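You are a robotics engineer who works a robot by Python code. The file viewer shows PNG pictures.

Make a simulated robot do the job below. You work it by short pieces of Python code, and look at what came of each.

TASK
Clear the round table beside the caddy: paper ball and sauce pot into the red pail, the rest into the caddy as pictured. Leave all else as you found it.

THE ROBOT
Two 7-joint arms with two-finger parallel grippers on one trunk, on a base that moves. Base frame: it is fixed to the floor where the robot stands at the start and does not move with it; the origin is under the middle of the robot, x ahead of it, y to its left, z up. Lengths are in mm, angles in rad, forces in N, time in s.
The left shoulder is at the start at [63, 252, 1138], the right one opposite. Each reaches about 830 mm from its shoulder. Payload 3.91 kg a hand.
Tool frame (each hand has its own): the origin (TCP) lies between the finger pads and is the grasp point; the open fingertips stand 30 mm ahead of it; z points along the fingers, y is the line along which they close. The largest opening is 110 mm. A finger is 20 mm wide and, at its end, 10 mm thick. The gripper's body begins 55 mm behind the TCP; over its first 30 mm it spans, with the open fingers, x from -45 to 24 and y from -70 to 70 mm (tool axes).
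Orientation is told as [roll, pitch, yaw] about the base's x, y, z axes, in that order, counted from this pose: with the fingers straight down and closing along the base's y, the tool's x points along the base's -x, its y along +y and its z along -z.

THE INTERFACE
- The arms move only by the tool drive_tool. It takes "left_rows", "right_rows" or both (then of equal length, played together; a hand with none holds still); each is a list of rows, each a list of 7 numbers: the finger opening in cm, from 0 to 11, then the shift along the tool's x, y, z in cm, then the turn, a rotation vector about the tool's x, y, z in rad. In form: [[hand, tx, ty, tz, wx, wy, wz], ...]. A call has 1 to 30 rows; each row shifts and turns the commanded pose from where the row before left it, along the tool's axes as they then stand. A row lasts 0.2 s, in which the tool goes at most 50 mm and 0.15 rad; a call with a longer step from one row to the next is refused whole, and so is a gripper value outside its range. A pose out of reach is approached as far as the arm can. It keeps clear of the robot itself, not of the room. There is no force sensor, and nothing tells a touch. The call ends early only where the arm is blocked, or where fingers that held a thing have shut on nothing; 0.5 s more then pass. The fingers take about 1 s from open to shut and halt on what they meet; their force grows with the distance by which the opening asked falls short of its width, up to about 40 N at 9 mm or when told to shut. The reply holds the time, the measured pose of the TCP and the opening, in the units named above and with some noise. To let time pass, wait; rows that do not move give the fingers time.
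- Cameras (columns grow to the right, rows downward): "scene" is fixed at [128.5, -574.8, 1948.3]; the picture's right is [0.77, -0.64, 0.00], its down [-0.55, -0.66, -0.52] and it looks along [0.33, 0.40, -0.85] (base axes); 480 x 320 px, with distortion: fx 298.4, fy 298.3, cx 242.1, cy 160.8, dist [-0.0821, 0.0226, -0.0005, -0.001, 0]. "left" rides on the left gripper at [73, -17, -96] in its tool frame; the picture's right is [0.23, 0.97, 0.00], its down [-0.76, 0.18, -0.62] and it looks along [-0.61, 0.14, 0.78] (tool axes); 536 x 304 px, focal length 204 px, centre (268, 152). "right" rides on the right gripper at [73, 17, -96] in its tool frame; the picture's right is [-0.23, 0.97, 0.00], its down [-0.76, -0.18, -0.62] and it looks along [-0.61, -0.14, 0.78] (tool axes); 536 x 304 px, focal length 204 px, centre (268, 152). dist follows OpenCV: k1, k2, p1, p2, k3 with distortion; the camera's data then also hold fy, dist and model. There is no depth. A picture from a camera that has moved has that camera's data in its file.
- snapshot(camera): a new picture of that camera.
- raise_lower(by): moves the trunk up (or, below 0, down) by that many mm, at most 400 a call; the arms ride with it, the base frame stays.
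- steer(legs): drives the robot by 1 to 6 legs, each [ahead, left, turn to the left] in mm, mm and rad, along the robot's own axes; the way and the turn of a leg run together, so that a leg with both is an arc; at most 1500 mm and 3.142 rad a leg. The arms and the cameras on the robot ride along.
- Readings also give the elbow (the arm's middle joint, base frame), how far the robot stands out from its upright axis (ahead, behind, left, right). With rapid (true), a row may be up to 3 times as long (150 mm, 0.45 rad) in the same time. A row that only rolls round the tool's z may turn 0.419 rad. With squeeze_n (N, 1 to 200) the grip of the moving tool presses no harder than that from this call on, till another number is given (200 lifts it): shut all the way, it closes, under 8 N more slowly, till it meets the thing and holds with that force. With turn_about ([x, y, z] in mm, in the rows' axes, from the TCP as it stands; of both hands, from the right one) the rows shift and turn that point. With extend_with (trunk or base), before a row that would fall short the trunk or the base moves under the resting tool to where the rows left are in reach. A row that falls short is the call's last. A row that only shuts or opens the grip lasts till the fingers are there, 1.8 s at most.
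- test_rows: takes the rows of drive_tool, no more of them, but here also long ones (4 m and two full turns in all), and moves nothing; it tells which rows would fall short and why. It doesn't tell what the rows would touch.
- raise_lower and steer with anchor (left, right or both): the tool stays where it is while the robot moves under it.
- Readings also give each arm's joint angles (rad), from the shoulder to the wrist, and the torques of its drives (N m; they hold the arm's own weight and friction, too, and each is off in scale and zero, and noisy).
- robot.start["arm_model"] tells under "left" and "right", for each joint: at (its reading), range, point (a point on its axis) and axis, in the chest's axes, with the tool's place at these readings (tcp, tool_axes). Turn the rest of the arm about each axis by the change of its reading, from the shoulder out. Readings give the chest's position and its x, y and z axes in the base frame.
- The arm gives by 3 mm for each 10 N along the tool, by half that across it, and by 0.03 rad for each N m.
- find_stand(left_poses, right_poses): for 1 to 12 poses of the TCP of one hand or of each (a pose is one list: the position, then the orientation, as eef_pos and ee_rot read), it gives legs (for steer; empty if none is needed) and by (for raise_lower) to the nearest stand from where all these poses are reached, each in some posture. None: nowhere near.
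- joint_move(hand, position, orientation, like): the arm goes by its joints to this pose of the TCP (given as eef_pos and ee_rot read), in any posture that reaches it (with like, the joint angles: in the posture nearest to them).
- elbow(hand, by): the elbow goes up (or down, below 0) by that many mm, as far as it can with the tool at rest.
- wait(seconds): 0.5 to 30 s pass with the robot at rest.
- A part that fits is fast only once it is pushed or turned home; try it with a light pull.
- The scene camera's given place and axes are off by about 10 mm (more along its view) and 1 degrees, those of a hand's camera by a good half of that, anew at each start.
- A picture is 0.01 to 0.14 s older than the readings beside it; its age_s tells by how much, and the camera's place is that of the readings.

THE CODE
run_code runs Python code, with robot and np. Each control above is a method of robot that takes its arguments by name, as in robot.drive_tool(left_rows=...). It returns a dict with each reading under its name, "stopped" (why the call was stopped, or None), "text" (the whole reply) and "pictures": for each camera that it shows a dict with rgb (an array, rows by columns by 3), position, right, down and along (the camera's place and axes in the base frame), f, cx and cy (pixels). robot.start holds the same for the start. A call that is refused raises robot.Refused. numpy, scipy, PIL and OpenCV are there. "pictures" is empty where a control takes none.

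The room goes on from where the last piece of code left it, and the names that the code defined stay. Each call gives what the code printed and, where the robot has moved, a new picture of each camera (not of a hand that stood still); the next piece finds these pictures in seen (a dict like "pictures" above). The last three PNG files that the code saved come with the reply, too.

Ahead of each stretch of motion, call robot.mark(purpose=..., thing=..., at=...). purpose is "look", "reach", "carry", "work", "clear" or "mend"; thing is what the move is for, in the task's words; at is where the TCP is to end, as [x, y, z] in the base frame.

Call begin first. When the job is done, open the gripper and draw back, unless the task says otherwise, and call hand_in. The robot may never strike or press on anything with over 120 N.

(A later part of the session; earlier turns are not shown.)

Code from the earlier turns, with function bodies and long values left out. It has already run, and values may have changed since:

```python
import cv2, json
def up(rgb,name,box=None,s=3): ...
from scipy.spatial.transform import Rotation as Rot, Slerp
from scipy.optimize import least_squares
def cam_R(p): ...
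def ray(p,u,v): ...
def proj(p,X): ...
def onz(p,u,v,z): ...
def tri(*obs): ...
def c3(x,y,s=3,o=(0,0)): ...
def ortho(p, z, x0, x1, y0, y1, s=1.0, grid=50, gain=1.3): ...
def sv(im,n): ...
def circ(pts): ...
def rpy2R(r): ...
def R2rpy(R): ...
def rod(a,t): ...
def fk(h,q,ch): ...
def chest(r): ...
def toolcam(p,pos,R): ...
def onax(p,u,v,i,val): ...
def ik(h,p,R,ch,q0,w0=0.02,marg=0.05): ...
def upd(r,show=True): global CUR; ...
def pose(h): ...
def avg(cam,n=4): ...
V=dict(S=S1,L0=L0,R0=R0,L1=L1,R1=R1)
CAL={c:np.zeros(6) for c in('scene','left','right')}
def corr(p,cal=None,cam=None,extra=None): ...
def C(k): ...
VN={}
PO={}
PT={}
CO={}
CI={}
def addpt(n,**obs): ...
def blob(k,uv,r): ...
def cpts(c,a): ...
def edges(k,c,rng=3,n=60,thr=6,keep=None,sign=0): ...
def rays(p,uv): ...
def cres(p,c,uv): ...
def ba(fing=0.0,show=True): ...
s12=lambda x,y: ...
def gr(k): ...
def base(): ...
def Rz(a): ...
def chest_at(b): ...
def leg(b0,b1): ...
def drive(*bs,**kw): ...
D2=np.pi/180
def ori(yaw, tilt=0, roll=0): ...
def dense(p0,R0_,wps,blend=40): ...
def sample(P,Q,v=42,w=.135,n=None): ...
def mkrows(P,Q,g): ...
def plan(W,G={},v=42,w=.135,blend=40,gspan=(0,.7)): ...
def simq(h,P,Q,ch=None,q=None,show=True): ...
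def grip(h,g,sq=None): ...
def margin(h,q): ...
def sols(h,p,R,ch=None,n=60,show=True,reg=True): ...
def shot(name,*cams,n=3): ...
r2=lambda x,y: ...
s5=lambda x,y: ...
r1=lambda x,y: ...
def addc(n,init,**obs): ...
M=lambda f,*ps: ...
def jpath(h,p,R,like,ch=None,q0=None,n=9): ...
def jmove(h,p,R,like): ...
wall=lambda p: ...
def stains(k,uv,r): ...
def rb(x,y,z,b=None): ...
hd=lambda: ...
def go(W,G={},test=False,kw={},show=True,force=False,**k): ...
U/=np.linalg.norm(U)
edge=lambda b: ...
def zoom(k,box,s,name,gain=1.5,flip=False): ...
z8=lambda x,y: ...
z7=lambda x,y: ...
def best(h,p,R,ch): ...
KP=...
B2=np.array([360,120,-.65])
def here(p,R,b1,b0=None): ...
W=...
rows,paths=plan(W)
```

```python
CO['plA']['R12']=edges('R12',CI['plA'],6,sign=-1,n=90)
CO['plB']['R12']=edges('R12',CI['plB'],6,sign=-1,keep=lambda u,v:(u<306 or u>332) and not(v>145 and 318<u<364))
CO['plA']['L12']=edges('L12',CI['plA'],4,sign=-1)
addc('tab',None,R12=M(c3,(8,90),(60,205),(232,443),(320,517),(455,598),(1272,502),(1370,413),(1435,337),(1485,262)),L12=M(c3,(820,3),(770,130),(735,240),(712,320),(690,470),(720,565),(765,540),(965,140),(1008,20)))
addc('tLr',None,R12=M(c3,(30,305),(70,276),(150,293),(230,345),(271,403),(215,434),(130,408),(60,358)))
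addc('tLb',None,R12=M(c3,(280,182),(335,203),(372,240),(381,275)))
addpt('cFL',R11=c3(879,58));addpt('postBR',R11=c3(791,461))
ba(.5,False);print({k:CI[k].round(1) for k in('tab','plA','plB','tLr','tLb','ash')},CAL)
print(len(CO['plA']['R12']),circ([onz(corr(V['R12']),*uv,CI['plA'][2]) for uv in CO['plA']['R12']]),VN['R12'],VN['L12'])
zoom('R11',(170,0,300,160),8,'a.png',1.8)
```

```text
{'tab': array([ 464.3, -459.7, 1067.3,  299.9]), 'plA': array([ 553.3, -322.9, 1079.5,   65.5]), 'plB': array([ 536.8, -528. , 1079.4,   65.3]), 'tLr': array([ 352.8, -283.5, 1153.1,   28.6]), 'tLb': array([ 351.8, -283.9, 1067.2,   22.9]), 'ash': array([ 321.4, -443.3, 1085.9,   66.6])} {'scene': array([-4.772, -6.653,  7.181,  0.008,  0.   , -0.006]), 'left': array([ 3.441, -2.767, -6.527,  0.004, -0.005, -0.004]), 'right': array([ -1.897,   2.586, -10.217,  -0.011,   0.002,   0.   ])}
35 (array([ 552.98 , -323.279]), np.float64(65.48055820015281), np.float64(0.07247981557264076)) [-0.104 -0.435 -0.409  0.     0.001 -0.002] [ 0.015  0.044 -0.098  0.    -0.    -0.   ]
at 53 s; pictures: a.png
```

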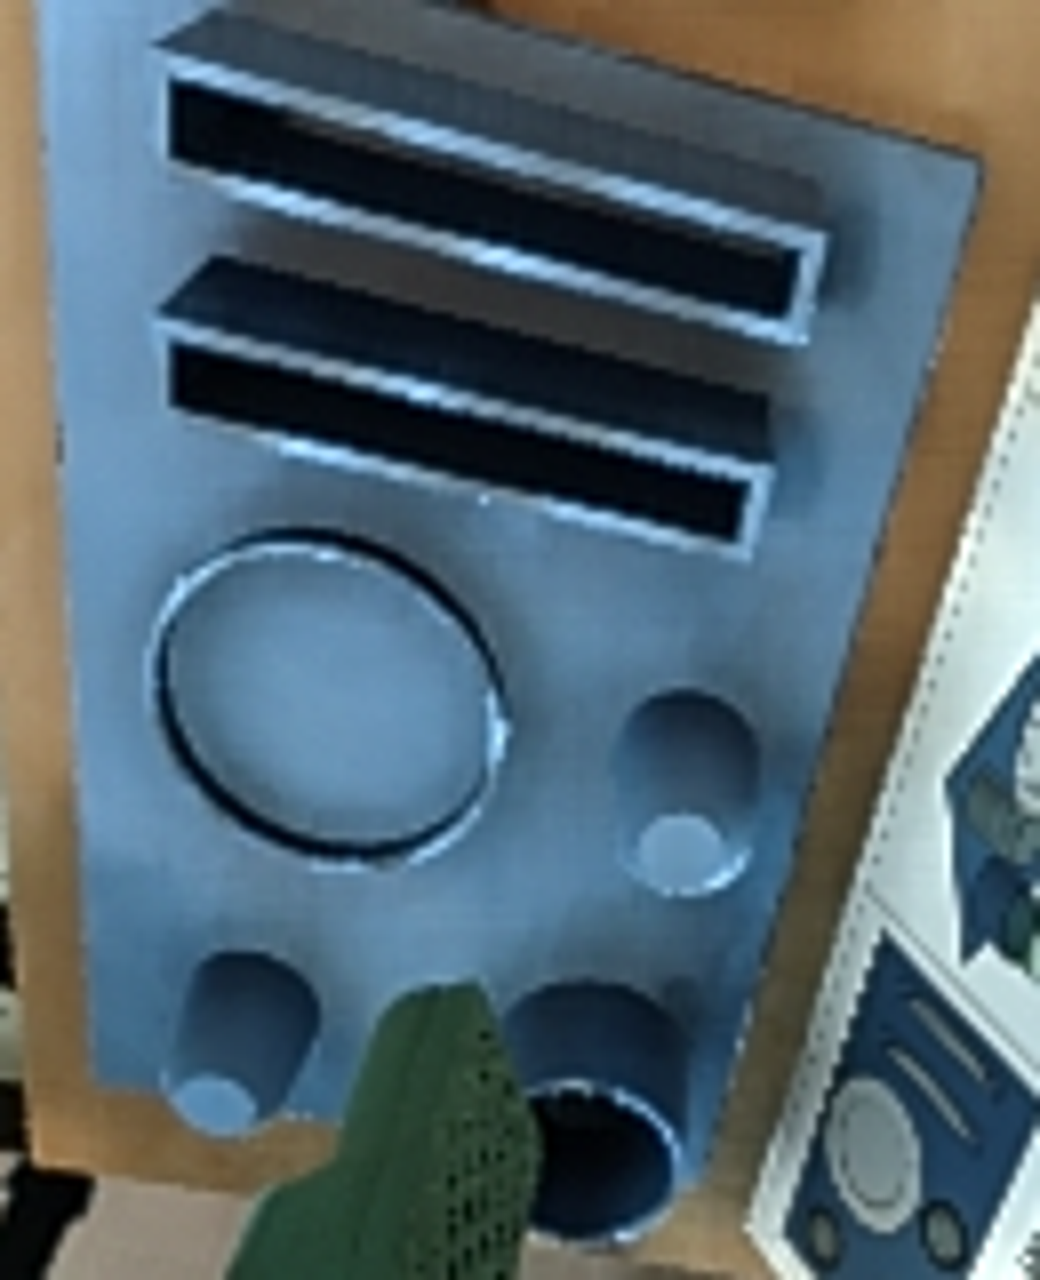

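```python
az=lambda a:np.array([np.cos(a*D2),np.sin(a*D2),0])
TAB=np.r_[CI['tab'][:2],0];E=TAB+270*az(60);A0=np.r_[CI['plA'][:2],0];dA=(E-A0)/np.linalg.norm(E-A0);yA=np.arctan2(-dA[1],-dA[0])/D2
Z=lambda z:np.array([0,0,z])
RP=ori(-105,77,90);PIN=E+64*az(75)+Z(1077.5);PRE=PIN-58*RP[:,2]
robot.mark(purpose='reach',thing='first plate',at=(A0-82*dA+Z(1101.5)).tolist())
r=go({'right':[(A0-82*dA+Z(1160),ori(yA)),(A0-82*dA+Z(1101.5),None)],'left':[(PRE,RP)]},v=32,blend=20)
shot('13','right','left');zoom('R13',(0,0,536,240),3,'a.png',1.2);zoom('L13',(190,0,400,190),6,'b.png',1.3)
```

```text
t 55.1 stopped None base [360.7, 125.2, -0.646] chest [346.9, 132.7, 1260.4]
  left [630.2, -107.7, 1091.8] [1.348, -0.001, 2.875] gap 43.9 elb [821.9, 347.6, 1125.4] q [1.157, 0.747, -1.438, 2.272, 0.321, -0.414, -0.752]
  right [517.0, -395.7, 1101.7] [0.001, -0.002, -2.014] gap 58.1 elb [210.2, -414.9, 1279.7] q [1.799, 1.004, -1.606, 1.812, 1.632, -1.606, 2.168]
 miss right [-1.2  1.3  0.2] 0.002 tq [12.04, -1.8, 7.53, -0.25, 0.02, 0.19, 0.14]
 miss left [-0.3  1.8  1.3] 0.006 tq [10.53, 0.84, 7.25, 4.27, -0.31, 0.75, -0.19]
at 55 s; pictures: scene, right, left, a.png, b.png
```

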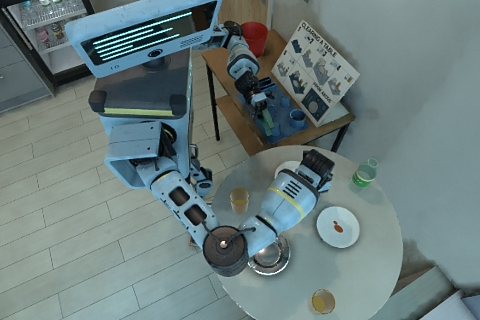

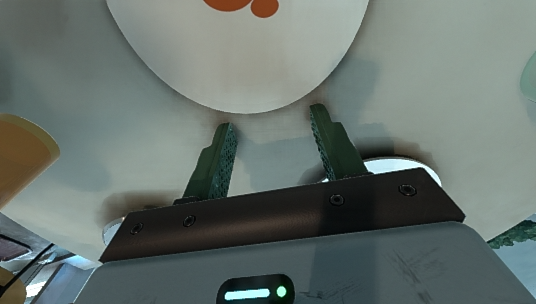

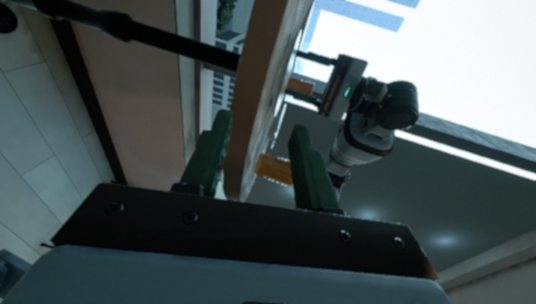

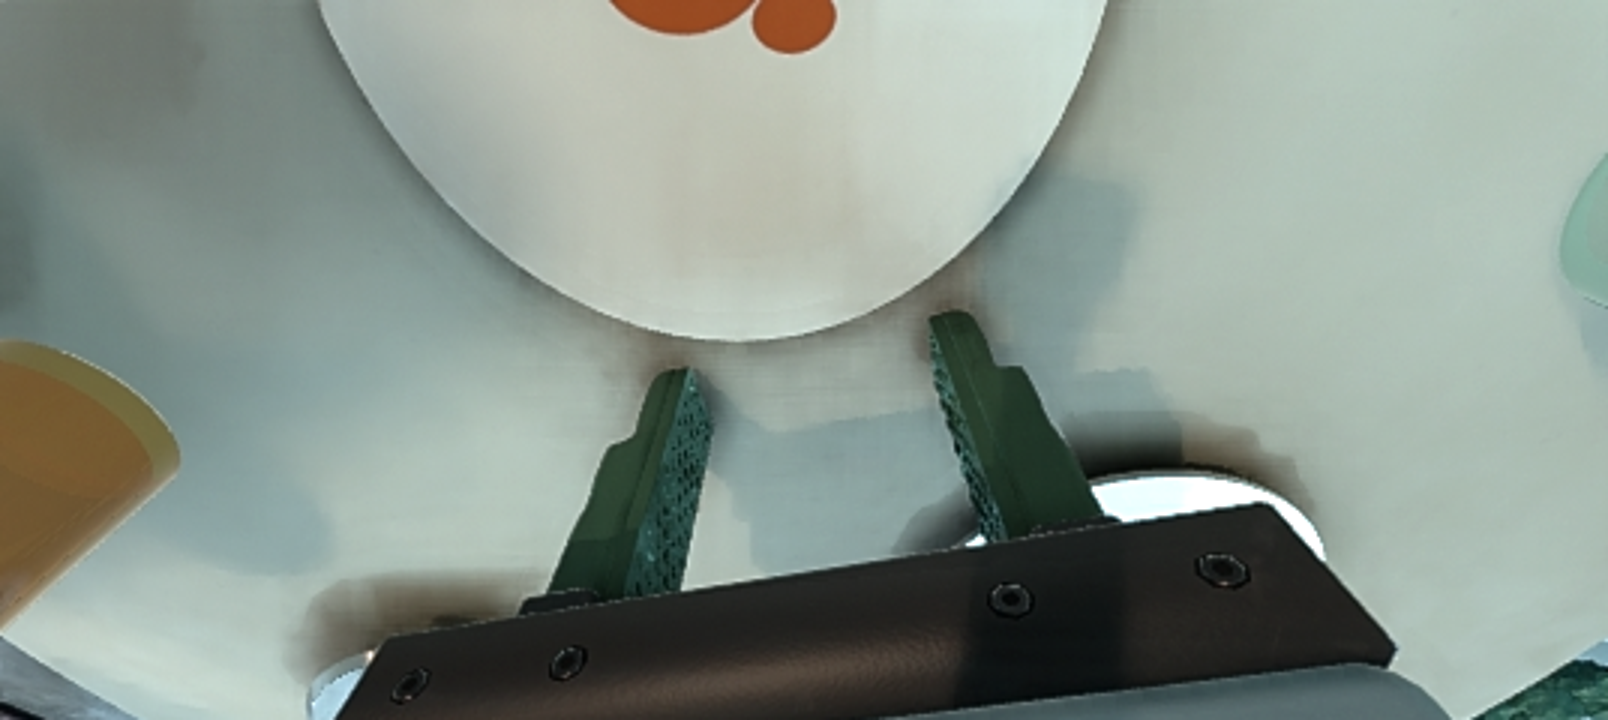

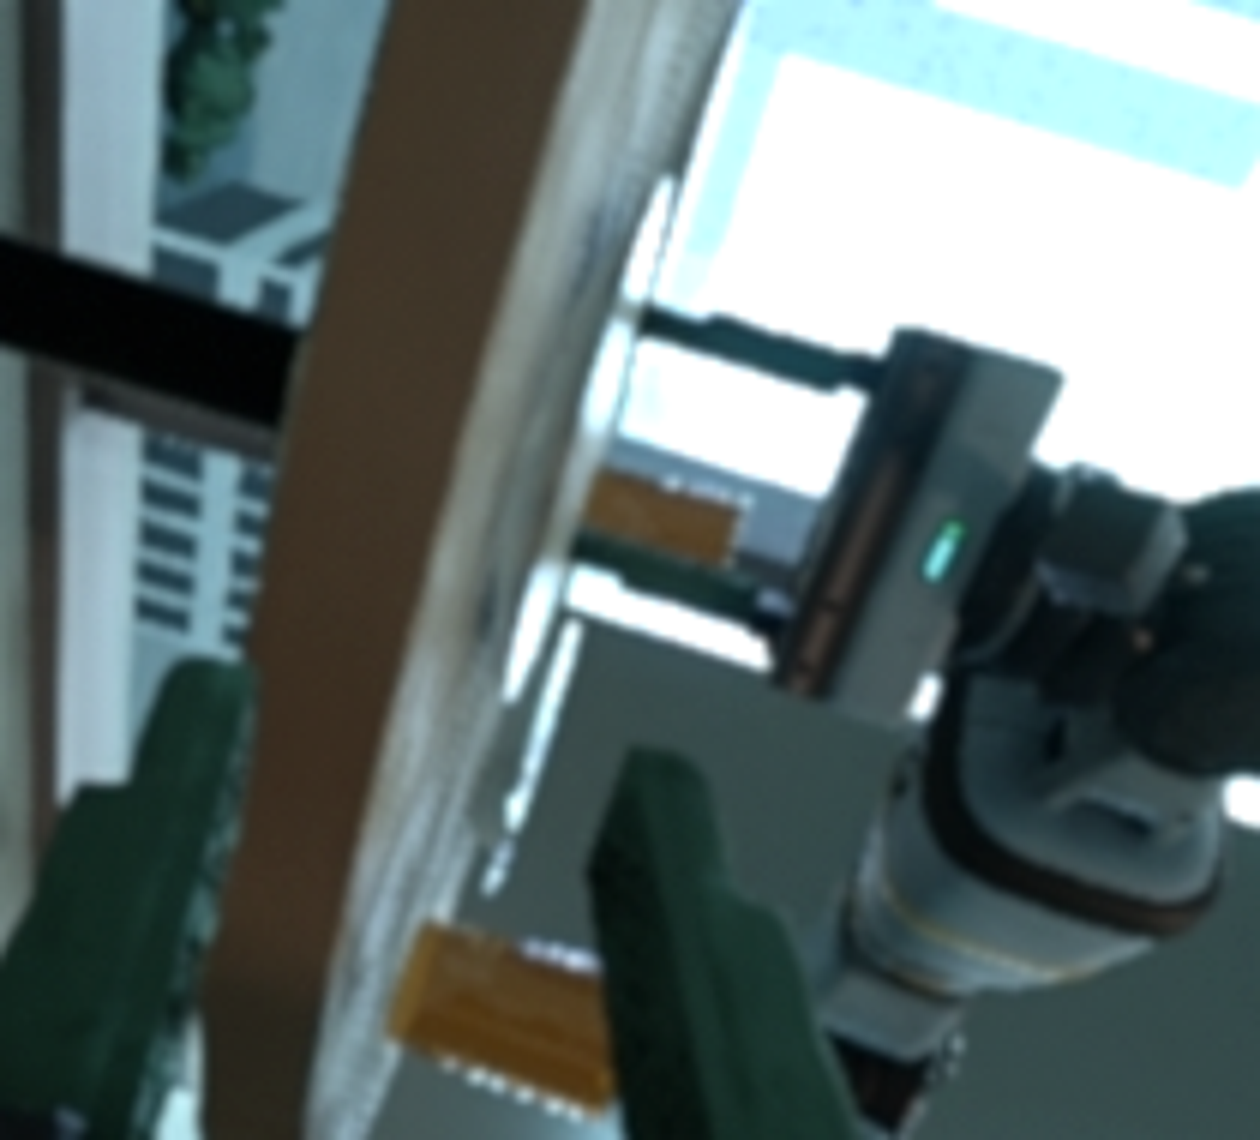

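```python
CO['plA']['R13']=edges('R13',CI['plA'],7,sign=-1,n=90)
addc('tab',None,L13=M(lambda x,y:c3(x,y,6,(190,0)),(587,5),(500,300),(420,600),(352,860),(310,1100)))
ba(.5,False);print({k:CI[k].round(1) for k in('tab','plA','plB')})
robot.mark(purpose='work',thing='first plate',at=(E-68.7*dA+Z(1101.5)).tolist())
r=go({'right':[(E-68.7*dA+Z(1101.5),ori(yA))]},v=16)
shot('14','right','left');zoom('R14',(0,0,536,240),3,'a.png',1.2);zoom('L14',(190,0,400,190),6,'b.png',1.3)
```

```text
{'tab': array([ 464.1, -459.8, 1067.5,  299.9]), 'plA': array([ 553.1, -323.1, 1079.7,   65.5]), 'plB': array([ 536.6, -528. , 1079.6,   65.3])}
t 57.6 stopped None base [360.7, 125.2, -0.646] chest [346.8, 132.7, 1260.6]
  left [630.1, -109.4, 1090.6] [1.348, -0.001, 2.875] gap 43.9 elb [821.9, 347.6, 1125.4] q [1.155, 0.747, -1.44, 2.271, 0.321, -0.412, -0.752]
  right [571.1, -286.7, 1100.8] [0.001, -0.002, -2.014] gap 58.1 elb [284.5, -404.0, 1284.6] q [1.792, 0.775, -1.593, 1.916, 1.648, -1.592, 2.499]
 miss right [ 1.2  1.3 -0.7] 0.002 tq [13.4, -0.37, 7.18, -0.71, 0.03, 0.18, 0.04]
at 58 s; pictures: scene, right, a.png, b.png
```

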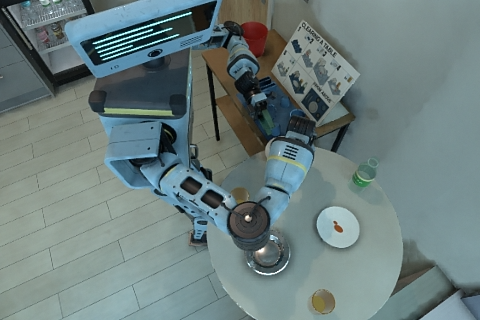

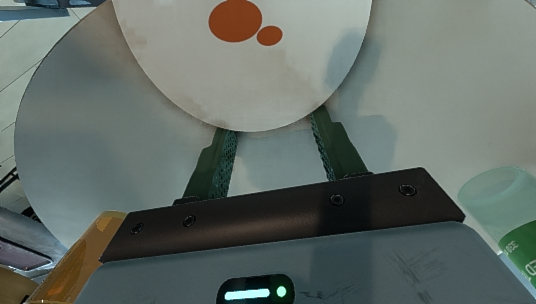

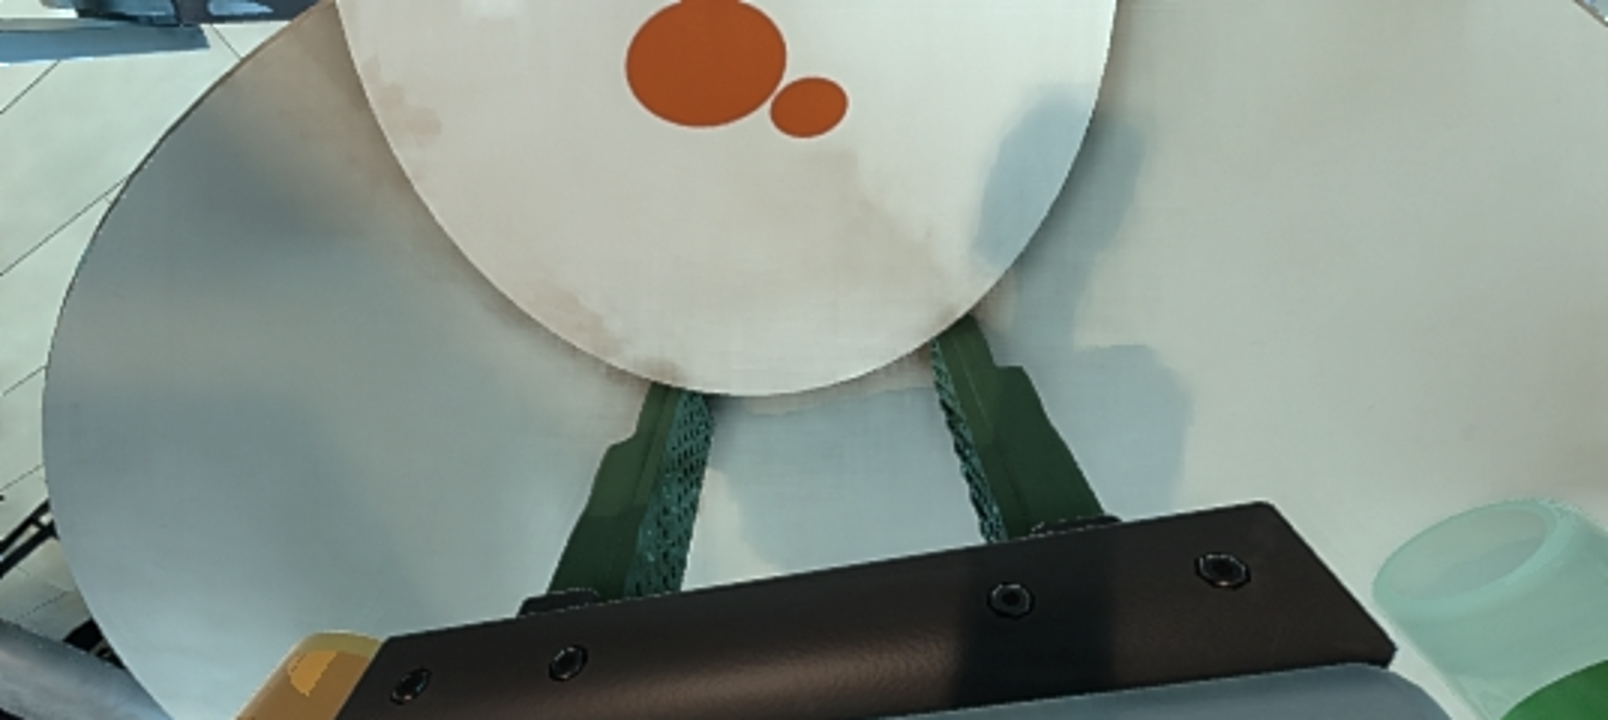

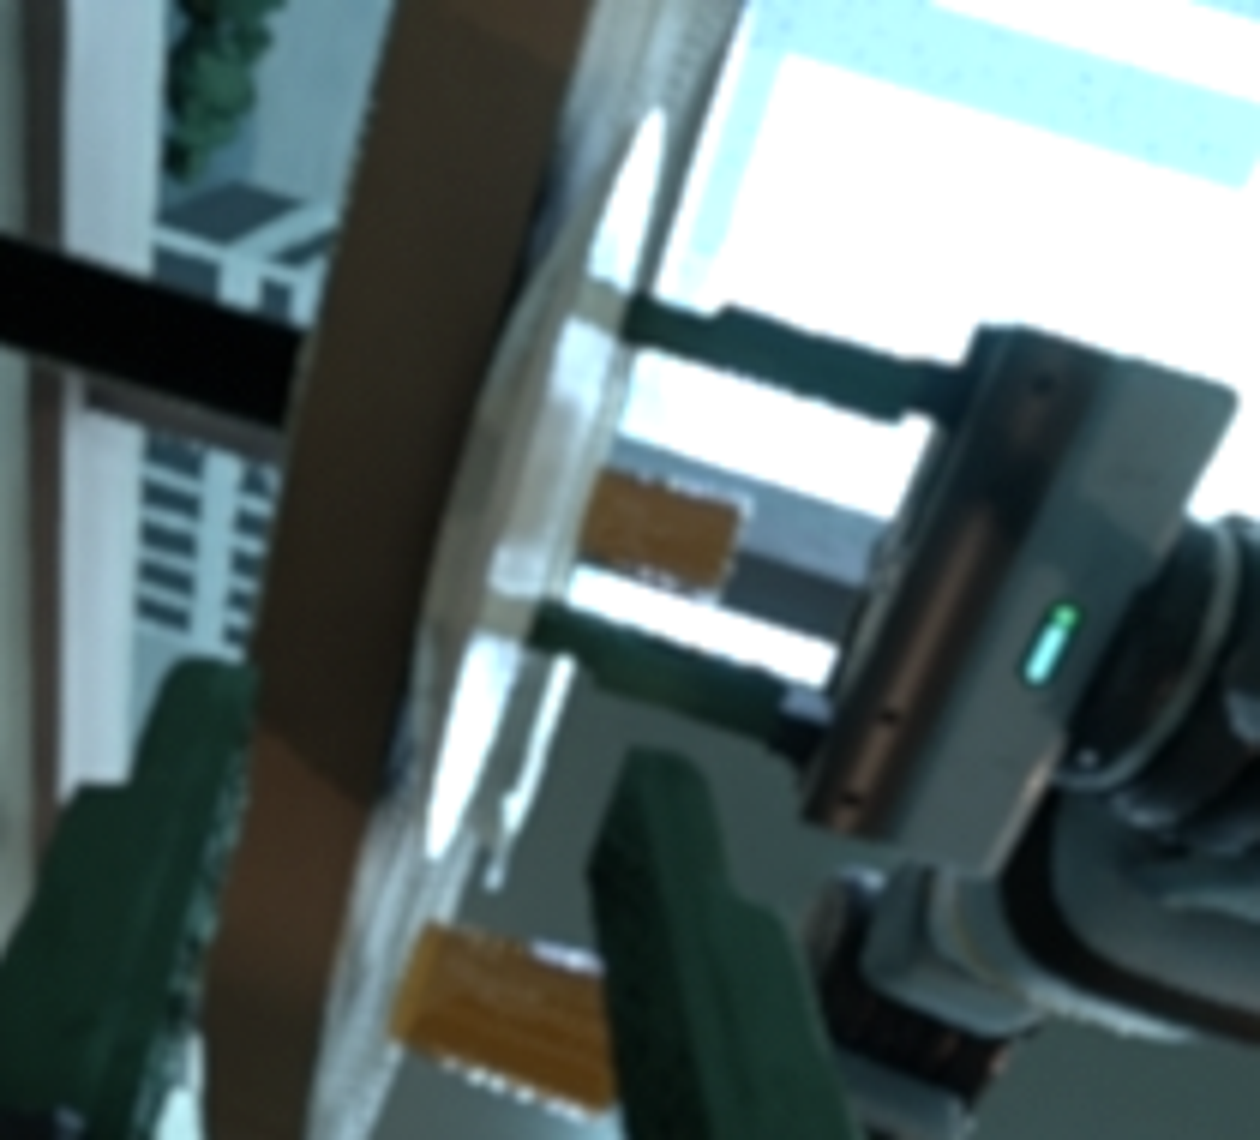

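```python
def fitflat(k,c0,z,keep=None,sign=-1):
    c=np.array([c0[0],c0[1],z,65.5])
    for rg in(8,3):
        e=edges(k,c,rg,n=90,sign=sign,keep=keep);X=np.array([onz(C(k),*uv,z)[:2] for uv in e])
        s=least_squares(lambda x:np.linalg.norm(X-x,axis=1)-65.5,c[:2],loss='soft_l1',f_scale=.3);c[:2]=s.x
    print('plate',c,len(e),np.median(abs(s.fun)).round(2),'from table centre',np.linalg.norm(c[:2]-CI['tab'][:2]));return np.r_[c[:2],0]
EA=fitflat('R14',E,1079.6)
PIN=EA+68*az(75)+Z(1078.8)
B0=np.r_[CI['plB'][:2],0];dB=(E-B0)/np.linalg.norm(E-B0);yB=np.arctan2(-dB[1],-dB[0])/D2;print(PIN,dB,yB)
pr=pose('right')[0]
robot.mark(purpose='reach',thing='first plate',at=PIN.tolist())
r=go({'right':[(pr-30*dA+Z(15),None),(pr-110*dA+Z(60),ori(yA+4)),(B0-82*dB+Z(1150),ori(yB))],'left':[(PIN,RP)]},v=40,blend=25)
grip('left',0,30)
shot('15','left');zoom('L15',(150,0,400,210),6,'b.png',1.3)
```

```text
plate [ 598.867 -227.197 1079.6     65.5  ] 49 0.07 from table centre 268.80243552424406
[ 616.466 -161.515 1078.8  ] [0.203 0.979 0.   ] -101.72850631856898
t 60.2 stopped None base [360.7, 125.2, -0.646] chest [345.9, 132.9, 1261.1]
  left [616.3, -161.2, 1077.8] [1.34, 0.0, 2.882] gap 43.9 elb [811.8, 287.9, 1110.6] q [1.155, 0.572, -1.443, 2.131, 0.298, -0.457, -0.754]
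  right [518.3, -609.4, 1148.4] [-0.004, 0.009, -1.773] gap 58.1 elb [297.7, -399.5, 1296.9] q [1.843, 0.733, -1.58, 0.721, 1.581, -1.716, 1.11]
 miss right [-1.6 -1.1 -1.6] 0.01 tq [17.52, -1.37, 4.63, 0.15, -0.01, 0.0, 0.04]
 miss left [-0.2  0.3 -1. ] 0.004 tq [12.54, -0.17, 8.26, 4.67, -0.29, 0.52, -0.11]
grip left 3.3 [616.4, -160.1, 1079.5] None
at 62 s; pictures: scene, right, left, b.png
```

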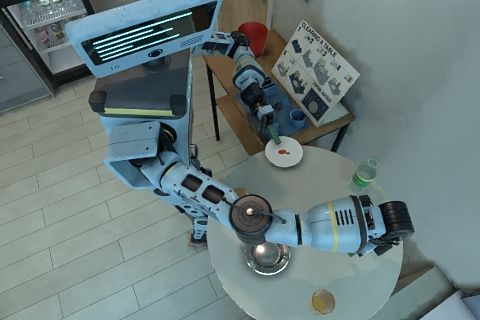

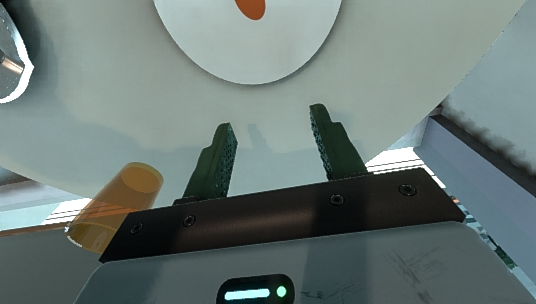

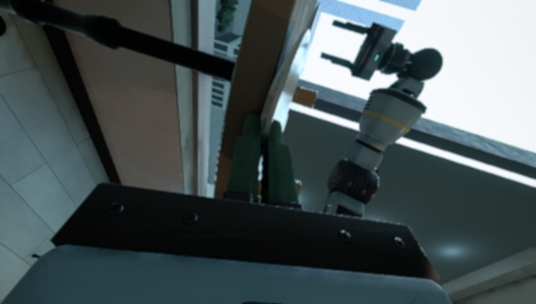

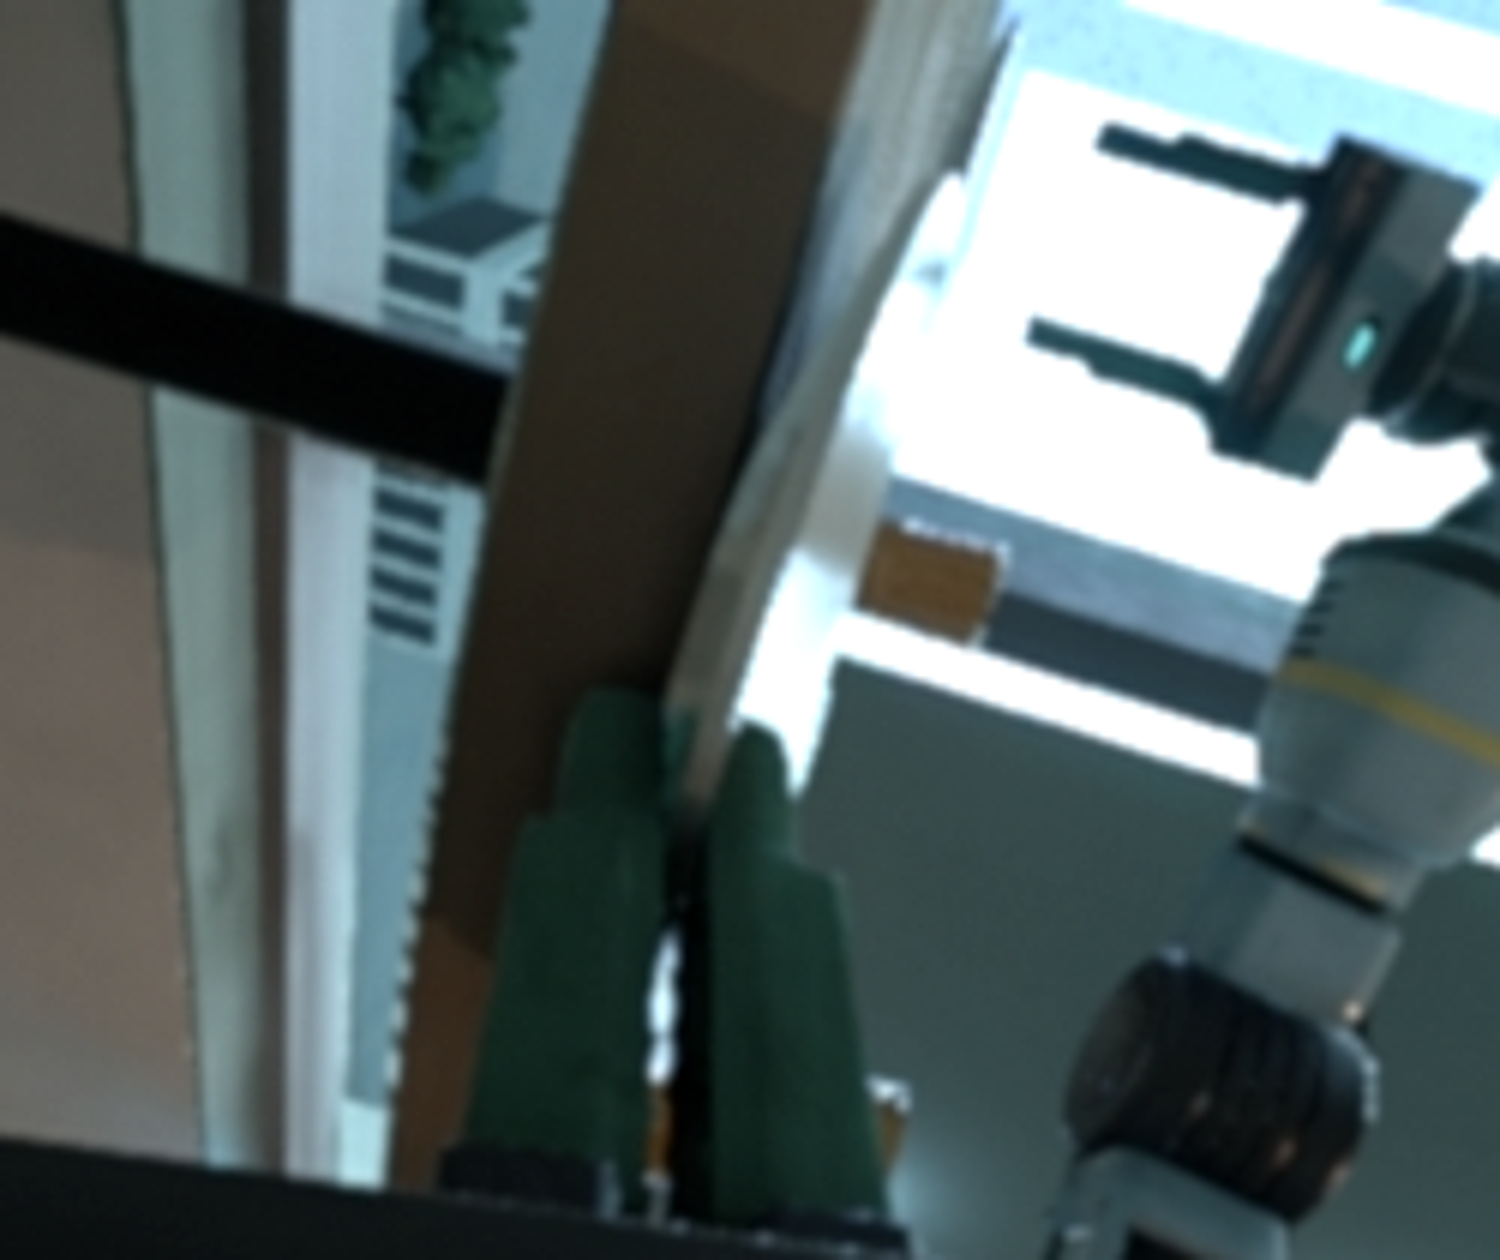

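```python
z11=lambda x,y:c3(x,y,8,(170,0))
for n in('s1nr','s1nl','s2nr'):PO[n].pop('S')
addpt('s2fl',R11=z11(828,234));addpt('s2fr',R11=z11(807,346));addpt('s1fl',R11=z11(776,467));addpt('s1fr',R11=z11(752,563))
addpt('s1nl',R11=z11(155,312));addpt('s1nr',R11=z11(156,418));addpt('s2nr',R11=z11(155,175))
addpt('peg1',R11=z11(214,1106));addpt('peg2',R11=z11(679,849))
addc('ring',None,R11=M(z11,(152,680),(180,585),(310,548),(430,600),(502,735),(470,825),(360,868),(230,820)))
addc('slv',None,R11=M(z11,(545,1088),(590,1084),(650,1110),(680,1180),(650,1230),(600,1246),(550,1238)))
ba(.5,False)
for k in PT:
    if k[:2] in('s1','s2','pe','cF'):print(k,PT[k].round(1))
print({k:CI[k].round(1) for k in('ring','slv')})
zs=np.mean([PT[k][2] for k in('s1fl','s1fr','s2fl','s2fr')])
SL={}
for n,ps in{2:[(168,78),(168,157),(800,252),(789,318)],1:[(169,345),(170,405),(750,487),(739,541)]}.items():
    X=np.array([onz(C('R11'),*z11(*p),zs) for p in ps]);d=X[2:].mean(0)-X[:2].mean(0);SL[n]=X.mean(0);print(n,X.mean(0),np.linalg.norm(d),np.arctan2(d[1],d[0])/D2,np.linalg.norm(X[0]-X[1]),np.linalg.norm(X[2]-X[3]))
U=az(-12.3);Vv=az(77.7)
p1,R1_=pose('left');cT=R1_.T@(EA+Z(1079.6)-p1);nT=R1_.T@Z(1.);print(cT,nT)
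def slotpose(n,zc,cT,nT,off=0):
    a=-cT-(-cT@nT)*nT;a/=np.linalg.norm(a);R=np.c_[-Vv,Z(1.),np.cross(-Vv,Z(1.))]@np.c_[nT,a,np.cross(nT,a)].T
    return np.r_[SL[n][:2],zc]+(off-6)*Vv-R@cT,R
ps,Rs=slotpose(2,1003,cT,nT)
mid=lambda Ra,Rb,t:Slerp([0,1],Rot.from_matrix([Ra,Rb]))(t).as_matrix()
Wc={'left':[(p1+Z(30)+25*az(75),None),([745,0,1125],mid(R1_,Rs,.55)),(ps+Z(15)-15*az(55),Rs),(ps,Rs)],'right':[(B0-82*dB+Z(1101.5),ori(yB))]}
go(Wc,test=True)
```

```text
cFR [ 914.7 -120.9  848.9]
cFL [985.9 211.9 854.9]
s1fr [930.9 135.9 909.1]
s1fl [935.6 158.  910.9]
s2fr [942.4 183.7 907.2]
s2fl [946.5 206.3 908.8]
s1nr [791.8 166.6 907.6]
s1nl [797.8 189.  909.5]
s2nr [804.  214.7 908.8]
peg2 [911.1  54.2 906.8]
peg1 [761.6 -38.1 908.2]
{'ring': array([807.9,  71.7, 865. ,  49.3]), 'slv': array([875.4, -60.4, 909.6,  33.3])}
2 [874.146 210.757 908.993] 133.44240977408364 -12.432676818049414 14.14166566476263 13.20725371040006
1 [863.075 161.422 908.993] 133.7826464295097 -12.481553705497829 12.89742560141755 12.998735530000967
[ 0.347 15.758 67.536] [ 0.001  0.974 -0.226]
left sim err 0.0003 q [ 2.22  1.13 -2.21  2.05  1.63 -1.55 -1.86] elbow [ 811.  459. 1326.]
right sim err 0.0002 q [ 1.76  0.76 -1.58  0.78  1.58 -1.62  1.14] elbow [ 290. -403. 1275.]
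15 rows: every row is in reach
at 62 s; pictures: scene
```

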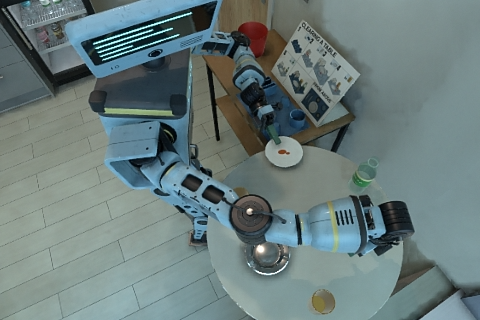

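```python
def ring_pts(c,n,r,k=48):
    a=np.cross(n,[1,0,0] if abs(n[0])<.9 else [0,1,0]);a/=np.linalg.norm(a);b=np.cross(n,a);t=np.linspace(0,2*np.pi,k,endpoint=False);return c+r*(np.cos(t)[:,None]*a+np.sin(t)[:,None]*b)
def tabclear(W,h,ptsT,**k):
    P,Q=plan(W,**k)[1][h];o=[]
    for p,R in zip(P,Q.as_matrix()):
        X=p+ptsT@R.T;o.append(np.maximum(np.linalg.norm(X[:,:2]-TAB[:2],axis=1)-300,X[:,2]-1067.5).min())
    return np.round(o)
plT=np.r_[ring_pts(cT-2.5*nT,nT,65.5),ring_pts(cT-12*nT,nT,38)]
Wc['left'][0]=(p1+Z(40)+25*az(75),None)
cl=tabclear(Wc,'left',plT,blend=30);print(cl);assert cl[1:].min()>5
robot.mark(purpose='carry',thing='first plate',at=(ps-Z(85)).tolist())
r=go(Wc,blend=30,v=38,w=.12)
shot('16','left');S16=avg('scene',6);zoom('L16',(110,0,430,210),5,'b.png',1.6);zoom(S16,(220,30,320,130),10,'a.png',1.6)
```

```text
[  0.  16.  33.  21.   9.  37.  73. 111. 152. 204. 258. 312. 367. 419. 452. 463.]
t 65.8 stopped None base [360.7, 125.2, -0.646] chest [345.5, 133.3, 1261.5]
  left [872.4, 205.1, 1073.7] [-0.228, -0.008, 2.929] gap 3.2 elb [814.2, 460.6, 1313.3] q [2.135, 1.154, -2.1, 2.053, 1.613, -1.604, -1.854]
  right [520.8, -607.5, 1100.2] [-0.006, -0.003, -1.776] gap 58.1 elb [291.2, -405.4, 1274.7] q [1.751, 0.757, -1.569, 0.784, 1.567, -1.628, 1.148]
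 miss left [-0.5  0.1  1.3] 0.004 tq [10.72, -4.87, 8.15, 0.49, -0.16, -0.11, -0.12]
 miss right [ 0.9  0.8 -1.3] 0.007 tq [17.43, -0.59, 4.81, 0.21, 0.02, -0.01, 0.1]
at 66 s; pictures: scene, right, left, b.png, a.png
```

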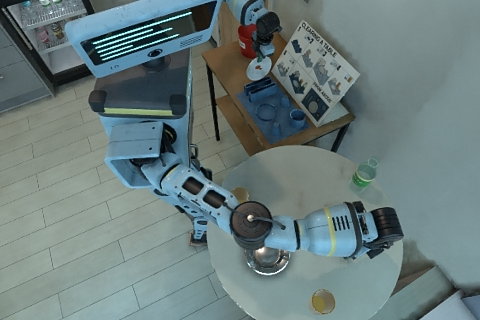

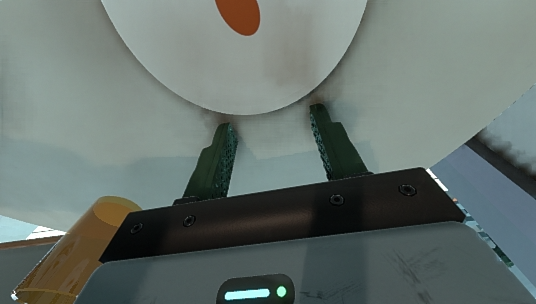

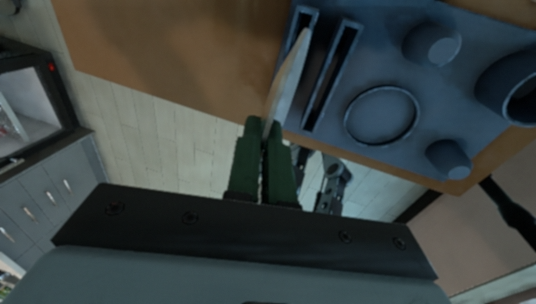

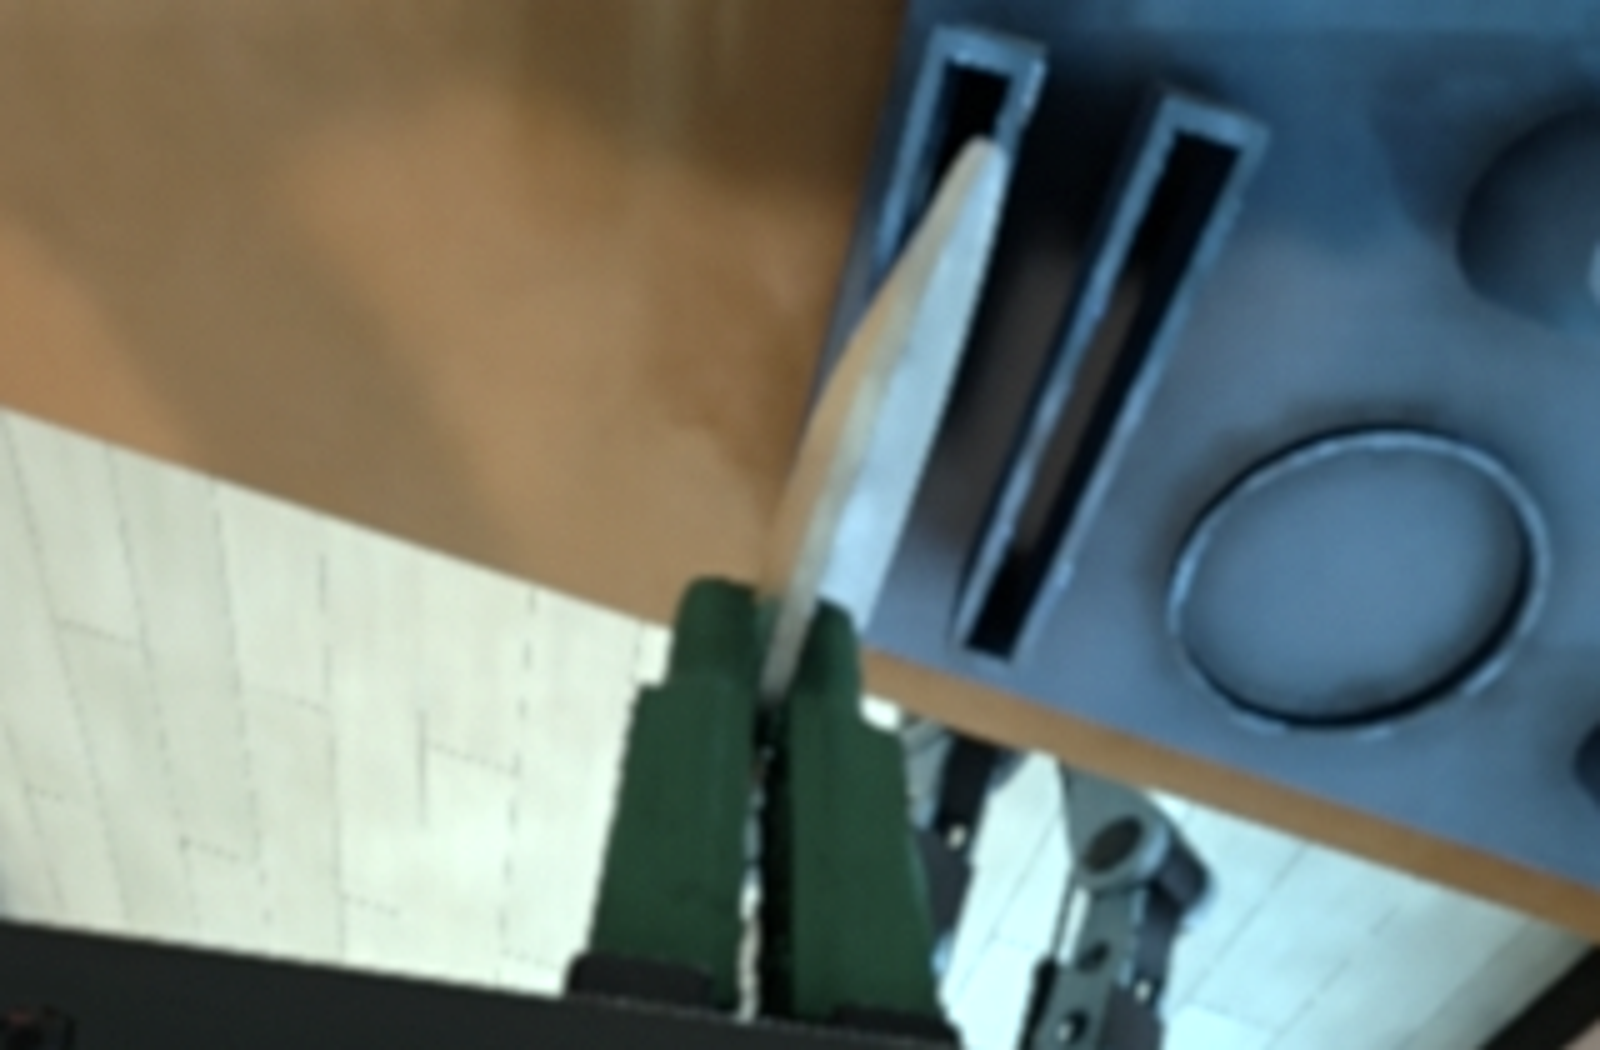

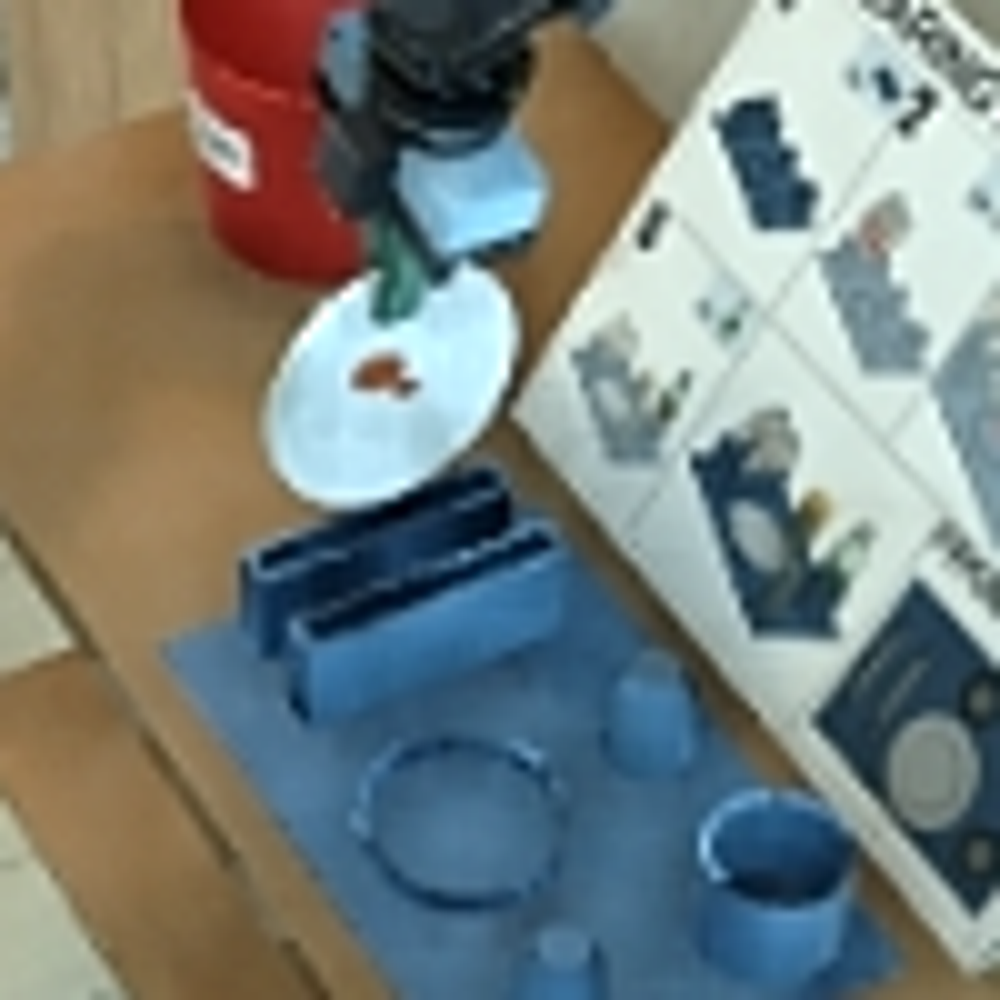

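```python
z16=lambda x,y:c3(x,y,5,(110,0))
uvz=lambda X,n=2:np.array([(X-SL[n])@U,(X-SL[n])@Vv,X[2]])
for n,ps_ in{2:[(948,63),(1012,76)],1:[(1176,133),(1243,150),(963,643),(1008,659)]}.items():
    print(n,[uvz(onz(C('L16'),*z16(*p),909),n).round(1) for p in ps_])
for n,ps_ in{2:[(935,22),(1050,46)],1:[(1160,90),(1275,125)]}.items():
    print('outer',n,[uvz(onz(C('L16'),*z16(*p),909),n).round(1) for p in ps_])
def fit3(obs,c0,n0,r,sc=5,sn=.1):
    a=np.cross(n0,[1,0,0] if abs(n0[0])<.9 else [0,1,0]);a/=np.linalg.norm(a);b=np.cross(n0,a)
    def un(x):n=n0+x[3]*a+x[4]*b;return c0+x[:3],n/np.linalg.norm(n)
    def f(x):
        c,n=un(x);X=ring_pts(c,n,r,720);o=[x[:3]/sc,x[3:]/sn]
        for p,uv,sg in obs:
            q=proj(p,X);uv=np.array(uv);i=np.linalg.norm(q[None]-uv[:,None],axis=2).argmin(1);t=q[(i+1)%720]-q[i-1];t/=np.linalg.norm(t,axis=1)[:,None]
            d=uv-q[i];o.append((d[:,0]*t[:,1]-d[:,1]*t[:,0])/sg)
        return np.concatenate(o)
    s=least_squares(f,np.zeros(5),x_scale=[1,1,1,.01,.01]);print('res',s.fun[5:].round(1));return un(s.x)
p2,R2_=pose('left');c0=p2+R2_@cT;n0=R2_@nT;print('pred',uvz(c0),n0@U,n0[2])
s10=lambda x,y:c3(x,y,10,(220,30))
oL=(C('L16'),M(z16,(1006,165),(995,250),(960,365),(915,490),(868,615),(985,138),(945,220),(900,330),(860,445),(822,560)),.5)
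oS=(C('S'),M(s10,(266,430),(290,350),(350,285),(490,272),(520,330),(490,410),(420,478),(345,508),(290,488)),1.)
for ob in([oL],[oL,oS]):
    c,n=fit3(ob,c0,n0,65.5);print(uvz(c),n@U,n[2],'tool',R2_.T@(c-p2),R2_.T@n)
def over(k,box,s,name,curves,gain=1.6):
    im=np.clip(V[k]['rgb']*float(gain),0,255).astype(np.uint8)[box[1]:box[3],box[0]:box[2]];im=cv2.resize(im,None,fx=s,fy=s,interpolation=cv2.INTER_CUBIC)
    for X,col in curves:
        q=(proj(C(k),X)+.5-box[:2])*s;cv2.polylines(im,[q.round().astype(np.int32)],True,col,1,cv2.LINE_AA)
    sv(im,name)
rect=lambda n,a,b,z=909:np.array([np.r_[SL[n][:2],z]+i*a*U+j*b*Vv for i,j in[(1,1),(1,-1),(-1,-1),(-1,1)]])
over('L16',(220,0,390,160),7,'a.png',[(ring_pts(c0,n0,65.5),(255,0,0)),(ring_pts(c,n,65.5),(0,255,0)),(ring_pts(c-12*n,n,38),(0,255,255)),(rect(1,66.8,6.7),(255,255,0)),(rect(2,66.8,6.7),(255,255,0))])
```

```text
2 [array([ 66.5,   8.7, 909. ]), array([ 67.5,  -5.1, 909. ])]
1 [array([ 66.6,   8.9, 909. ]), array([ 67.2,  -5.4, 909. ]), array([-64. ,  10.7, 909. ]), array([-64.4,  -3. , 909. ])]
outer 2 [array([ 72.5,  13.5, 909. ]), array([ 74.2, -10.8, 909. ])]
outer 1 [array([ 72.8,  15.3, 909. ]), array([ 72.8,  -9.4, 909. ])]
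pred [  -0.709   -5.985 1004.35 ] 0.0030811781154659007 -0.00021166649768756177
res [ 1.6 -1.9 -1.3  0.4  1.3 -0.1 -0.4 -0.5  0.4  0.7]
[   3.255   -8.928 1001.678] 0.003849576464697099 0.06440730878445264 tool [ 4.326 19.23  69.44 ] [ 0.001  0.958 -0.288]
res [ 1.2 -2.1 -1.3  0.4  1.3 -0.6 -0.5 -0.5  0.5  0.9 -0.7 -0.5 -0.4  0.3  0.   0.5  0.5 -0.4 -0.6]
[   2.404   -8.882 1000.921] 0.004405892243911628 0.06541479676419511 tool [ 3.48  19.356 70.195] [ 0.002  0.957 -0.289]
at 66 s; pictures: a.png
```

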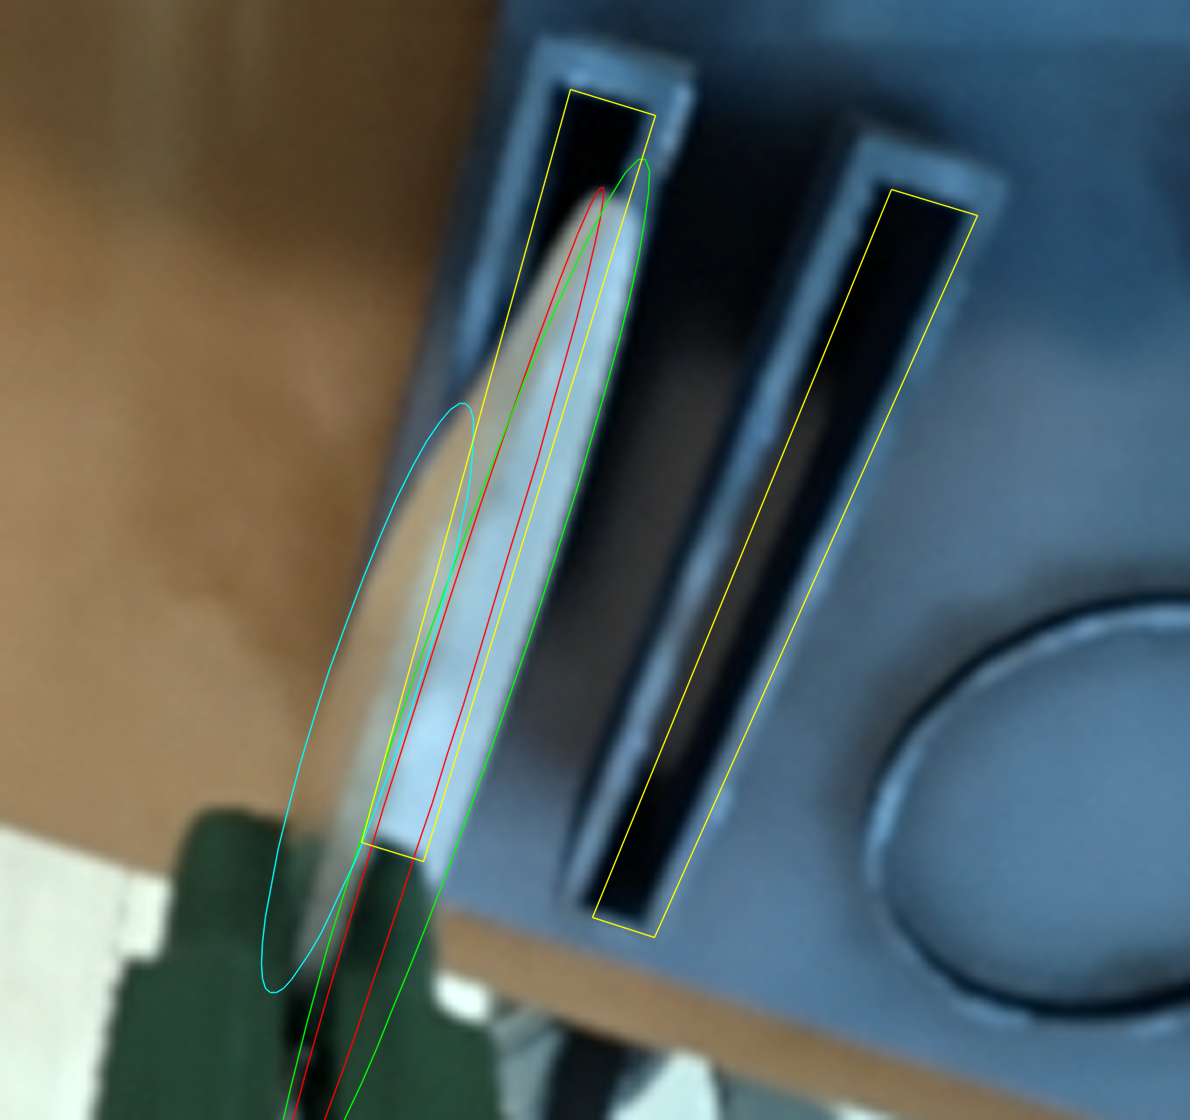

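```python
def fit3(obs,c0,n0,r,sc=5,sn=.1,tip=None):
    a=np.cross(n0,[1,0,0] if abs(n0[0])<.9 else [0,1,0]);a/=np.linalg.norm(a);b=np.cross(n0,a)
    def un(x):n=n0+x[3]*a+x[4]*b;return c0+x[:3],n/np.linalg.norm(n)
    def f(x):
        c,n=un(x);X=ring_pts(c,n,r,720);o=[x[:3]/sc,x[3:]/sn]
        for p,uv,sg in obs:
            q=proj(p,X);uv=np.array(uv);i=np.linalg.norm(q[None]-uv[:,None],axis=2).argmin(1);t=q[(i+1)%720]-q[i-1];t/=np.linalg.norm(t,axis=1)[:,None]
            d=uv-q[i];o.append((d[:,0]*t[:,1]-d[:,1]*t[:,0])/sg)
        if tip:o.append([(proj(obs[0][0],X)[:,1].min()-tip)/.5])
        return np.concatenate(o)
    s=least_squares(f,np.zeros(5),x_scale=[1,1,1,.01,.01]);print('res',s.fun[5:].round(1));return un(s.x)
oL=(C('L16'),M(z16,(1006,175),(995,250),(960,365),(915,490),(868,615),(955,220),(908,330),(864,445),(826,560),(790,670)),.5)
c,n=fit3([oL,oS],c0-3*Vv,n0+Z(.05),65.5,tip=z16(990,135)[1]);print(uvz(c),n@U,n[2],'tool',R2_.T@(c-p2),R2_.T@n)
over('L16',(220,0,390,160),7,'a.png',[(ring_pts(c,n,65.5),(0,255,0)),(ring_pts(c-2.5*n,n,65.5),(255,0,0)),(ring_pts(c-11*n,n,33),(0,255,255))])
```

```text
res [ 0.9 -1.5 -1.   0.4  1.1 -0.4 -0.4 -0.4  0.6  0.6 -0.1 -0.1 -0.2 -0.  -0.4  0.2  0.3 -0.4 -0.3 -0.1]
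[  -0.183   -9.053 1001.874] -0.004115680717305005 0.06396821180541844 tool [ 0.886 19.307 69.249] [-0.007  0.958 -0.288]
at 66 s; pictures: a.png
```

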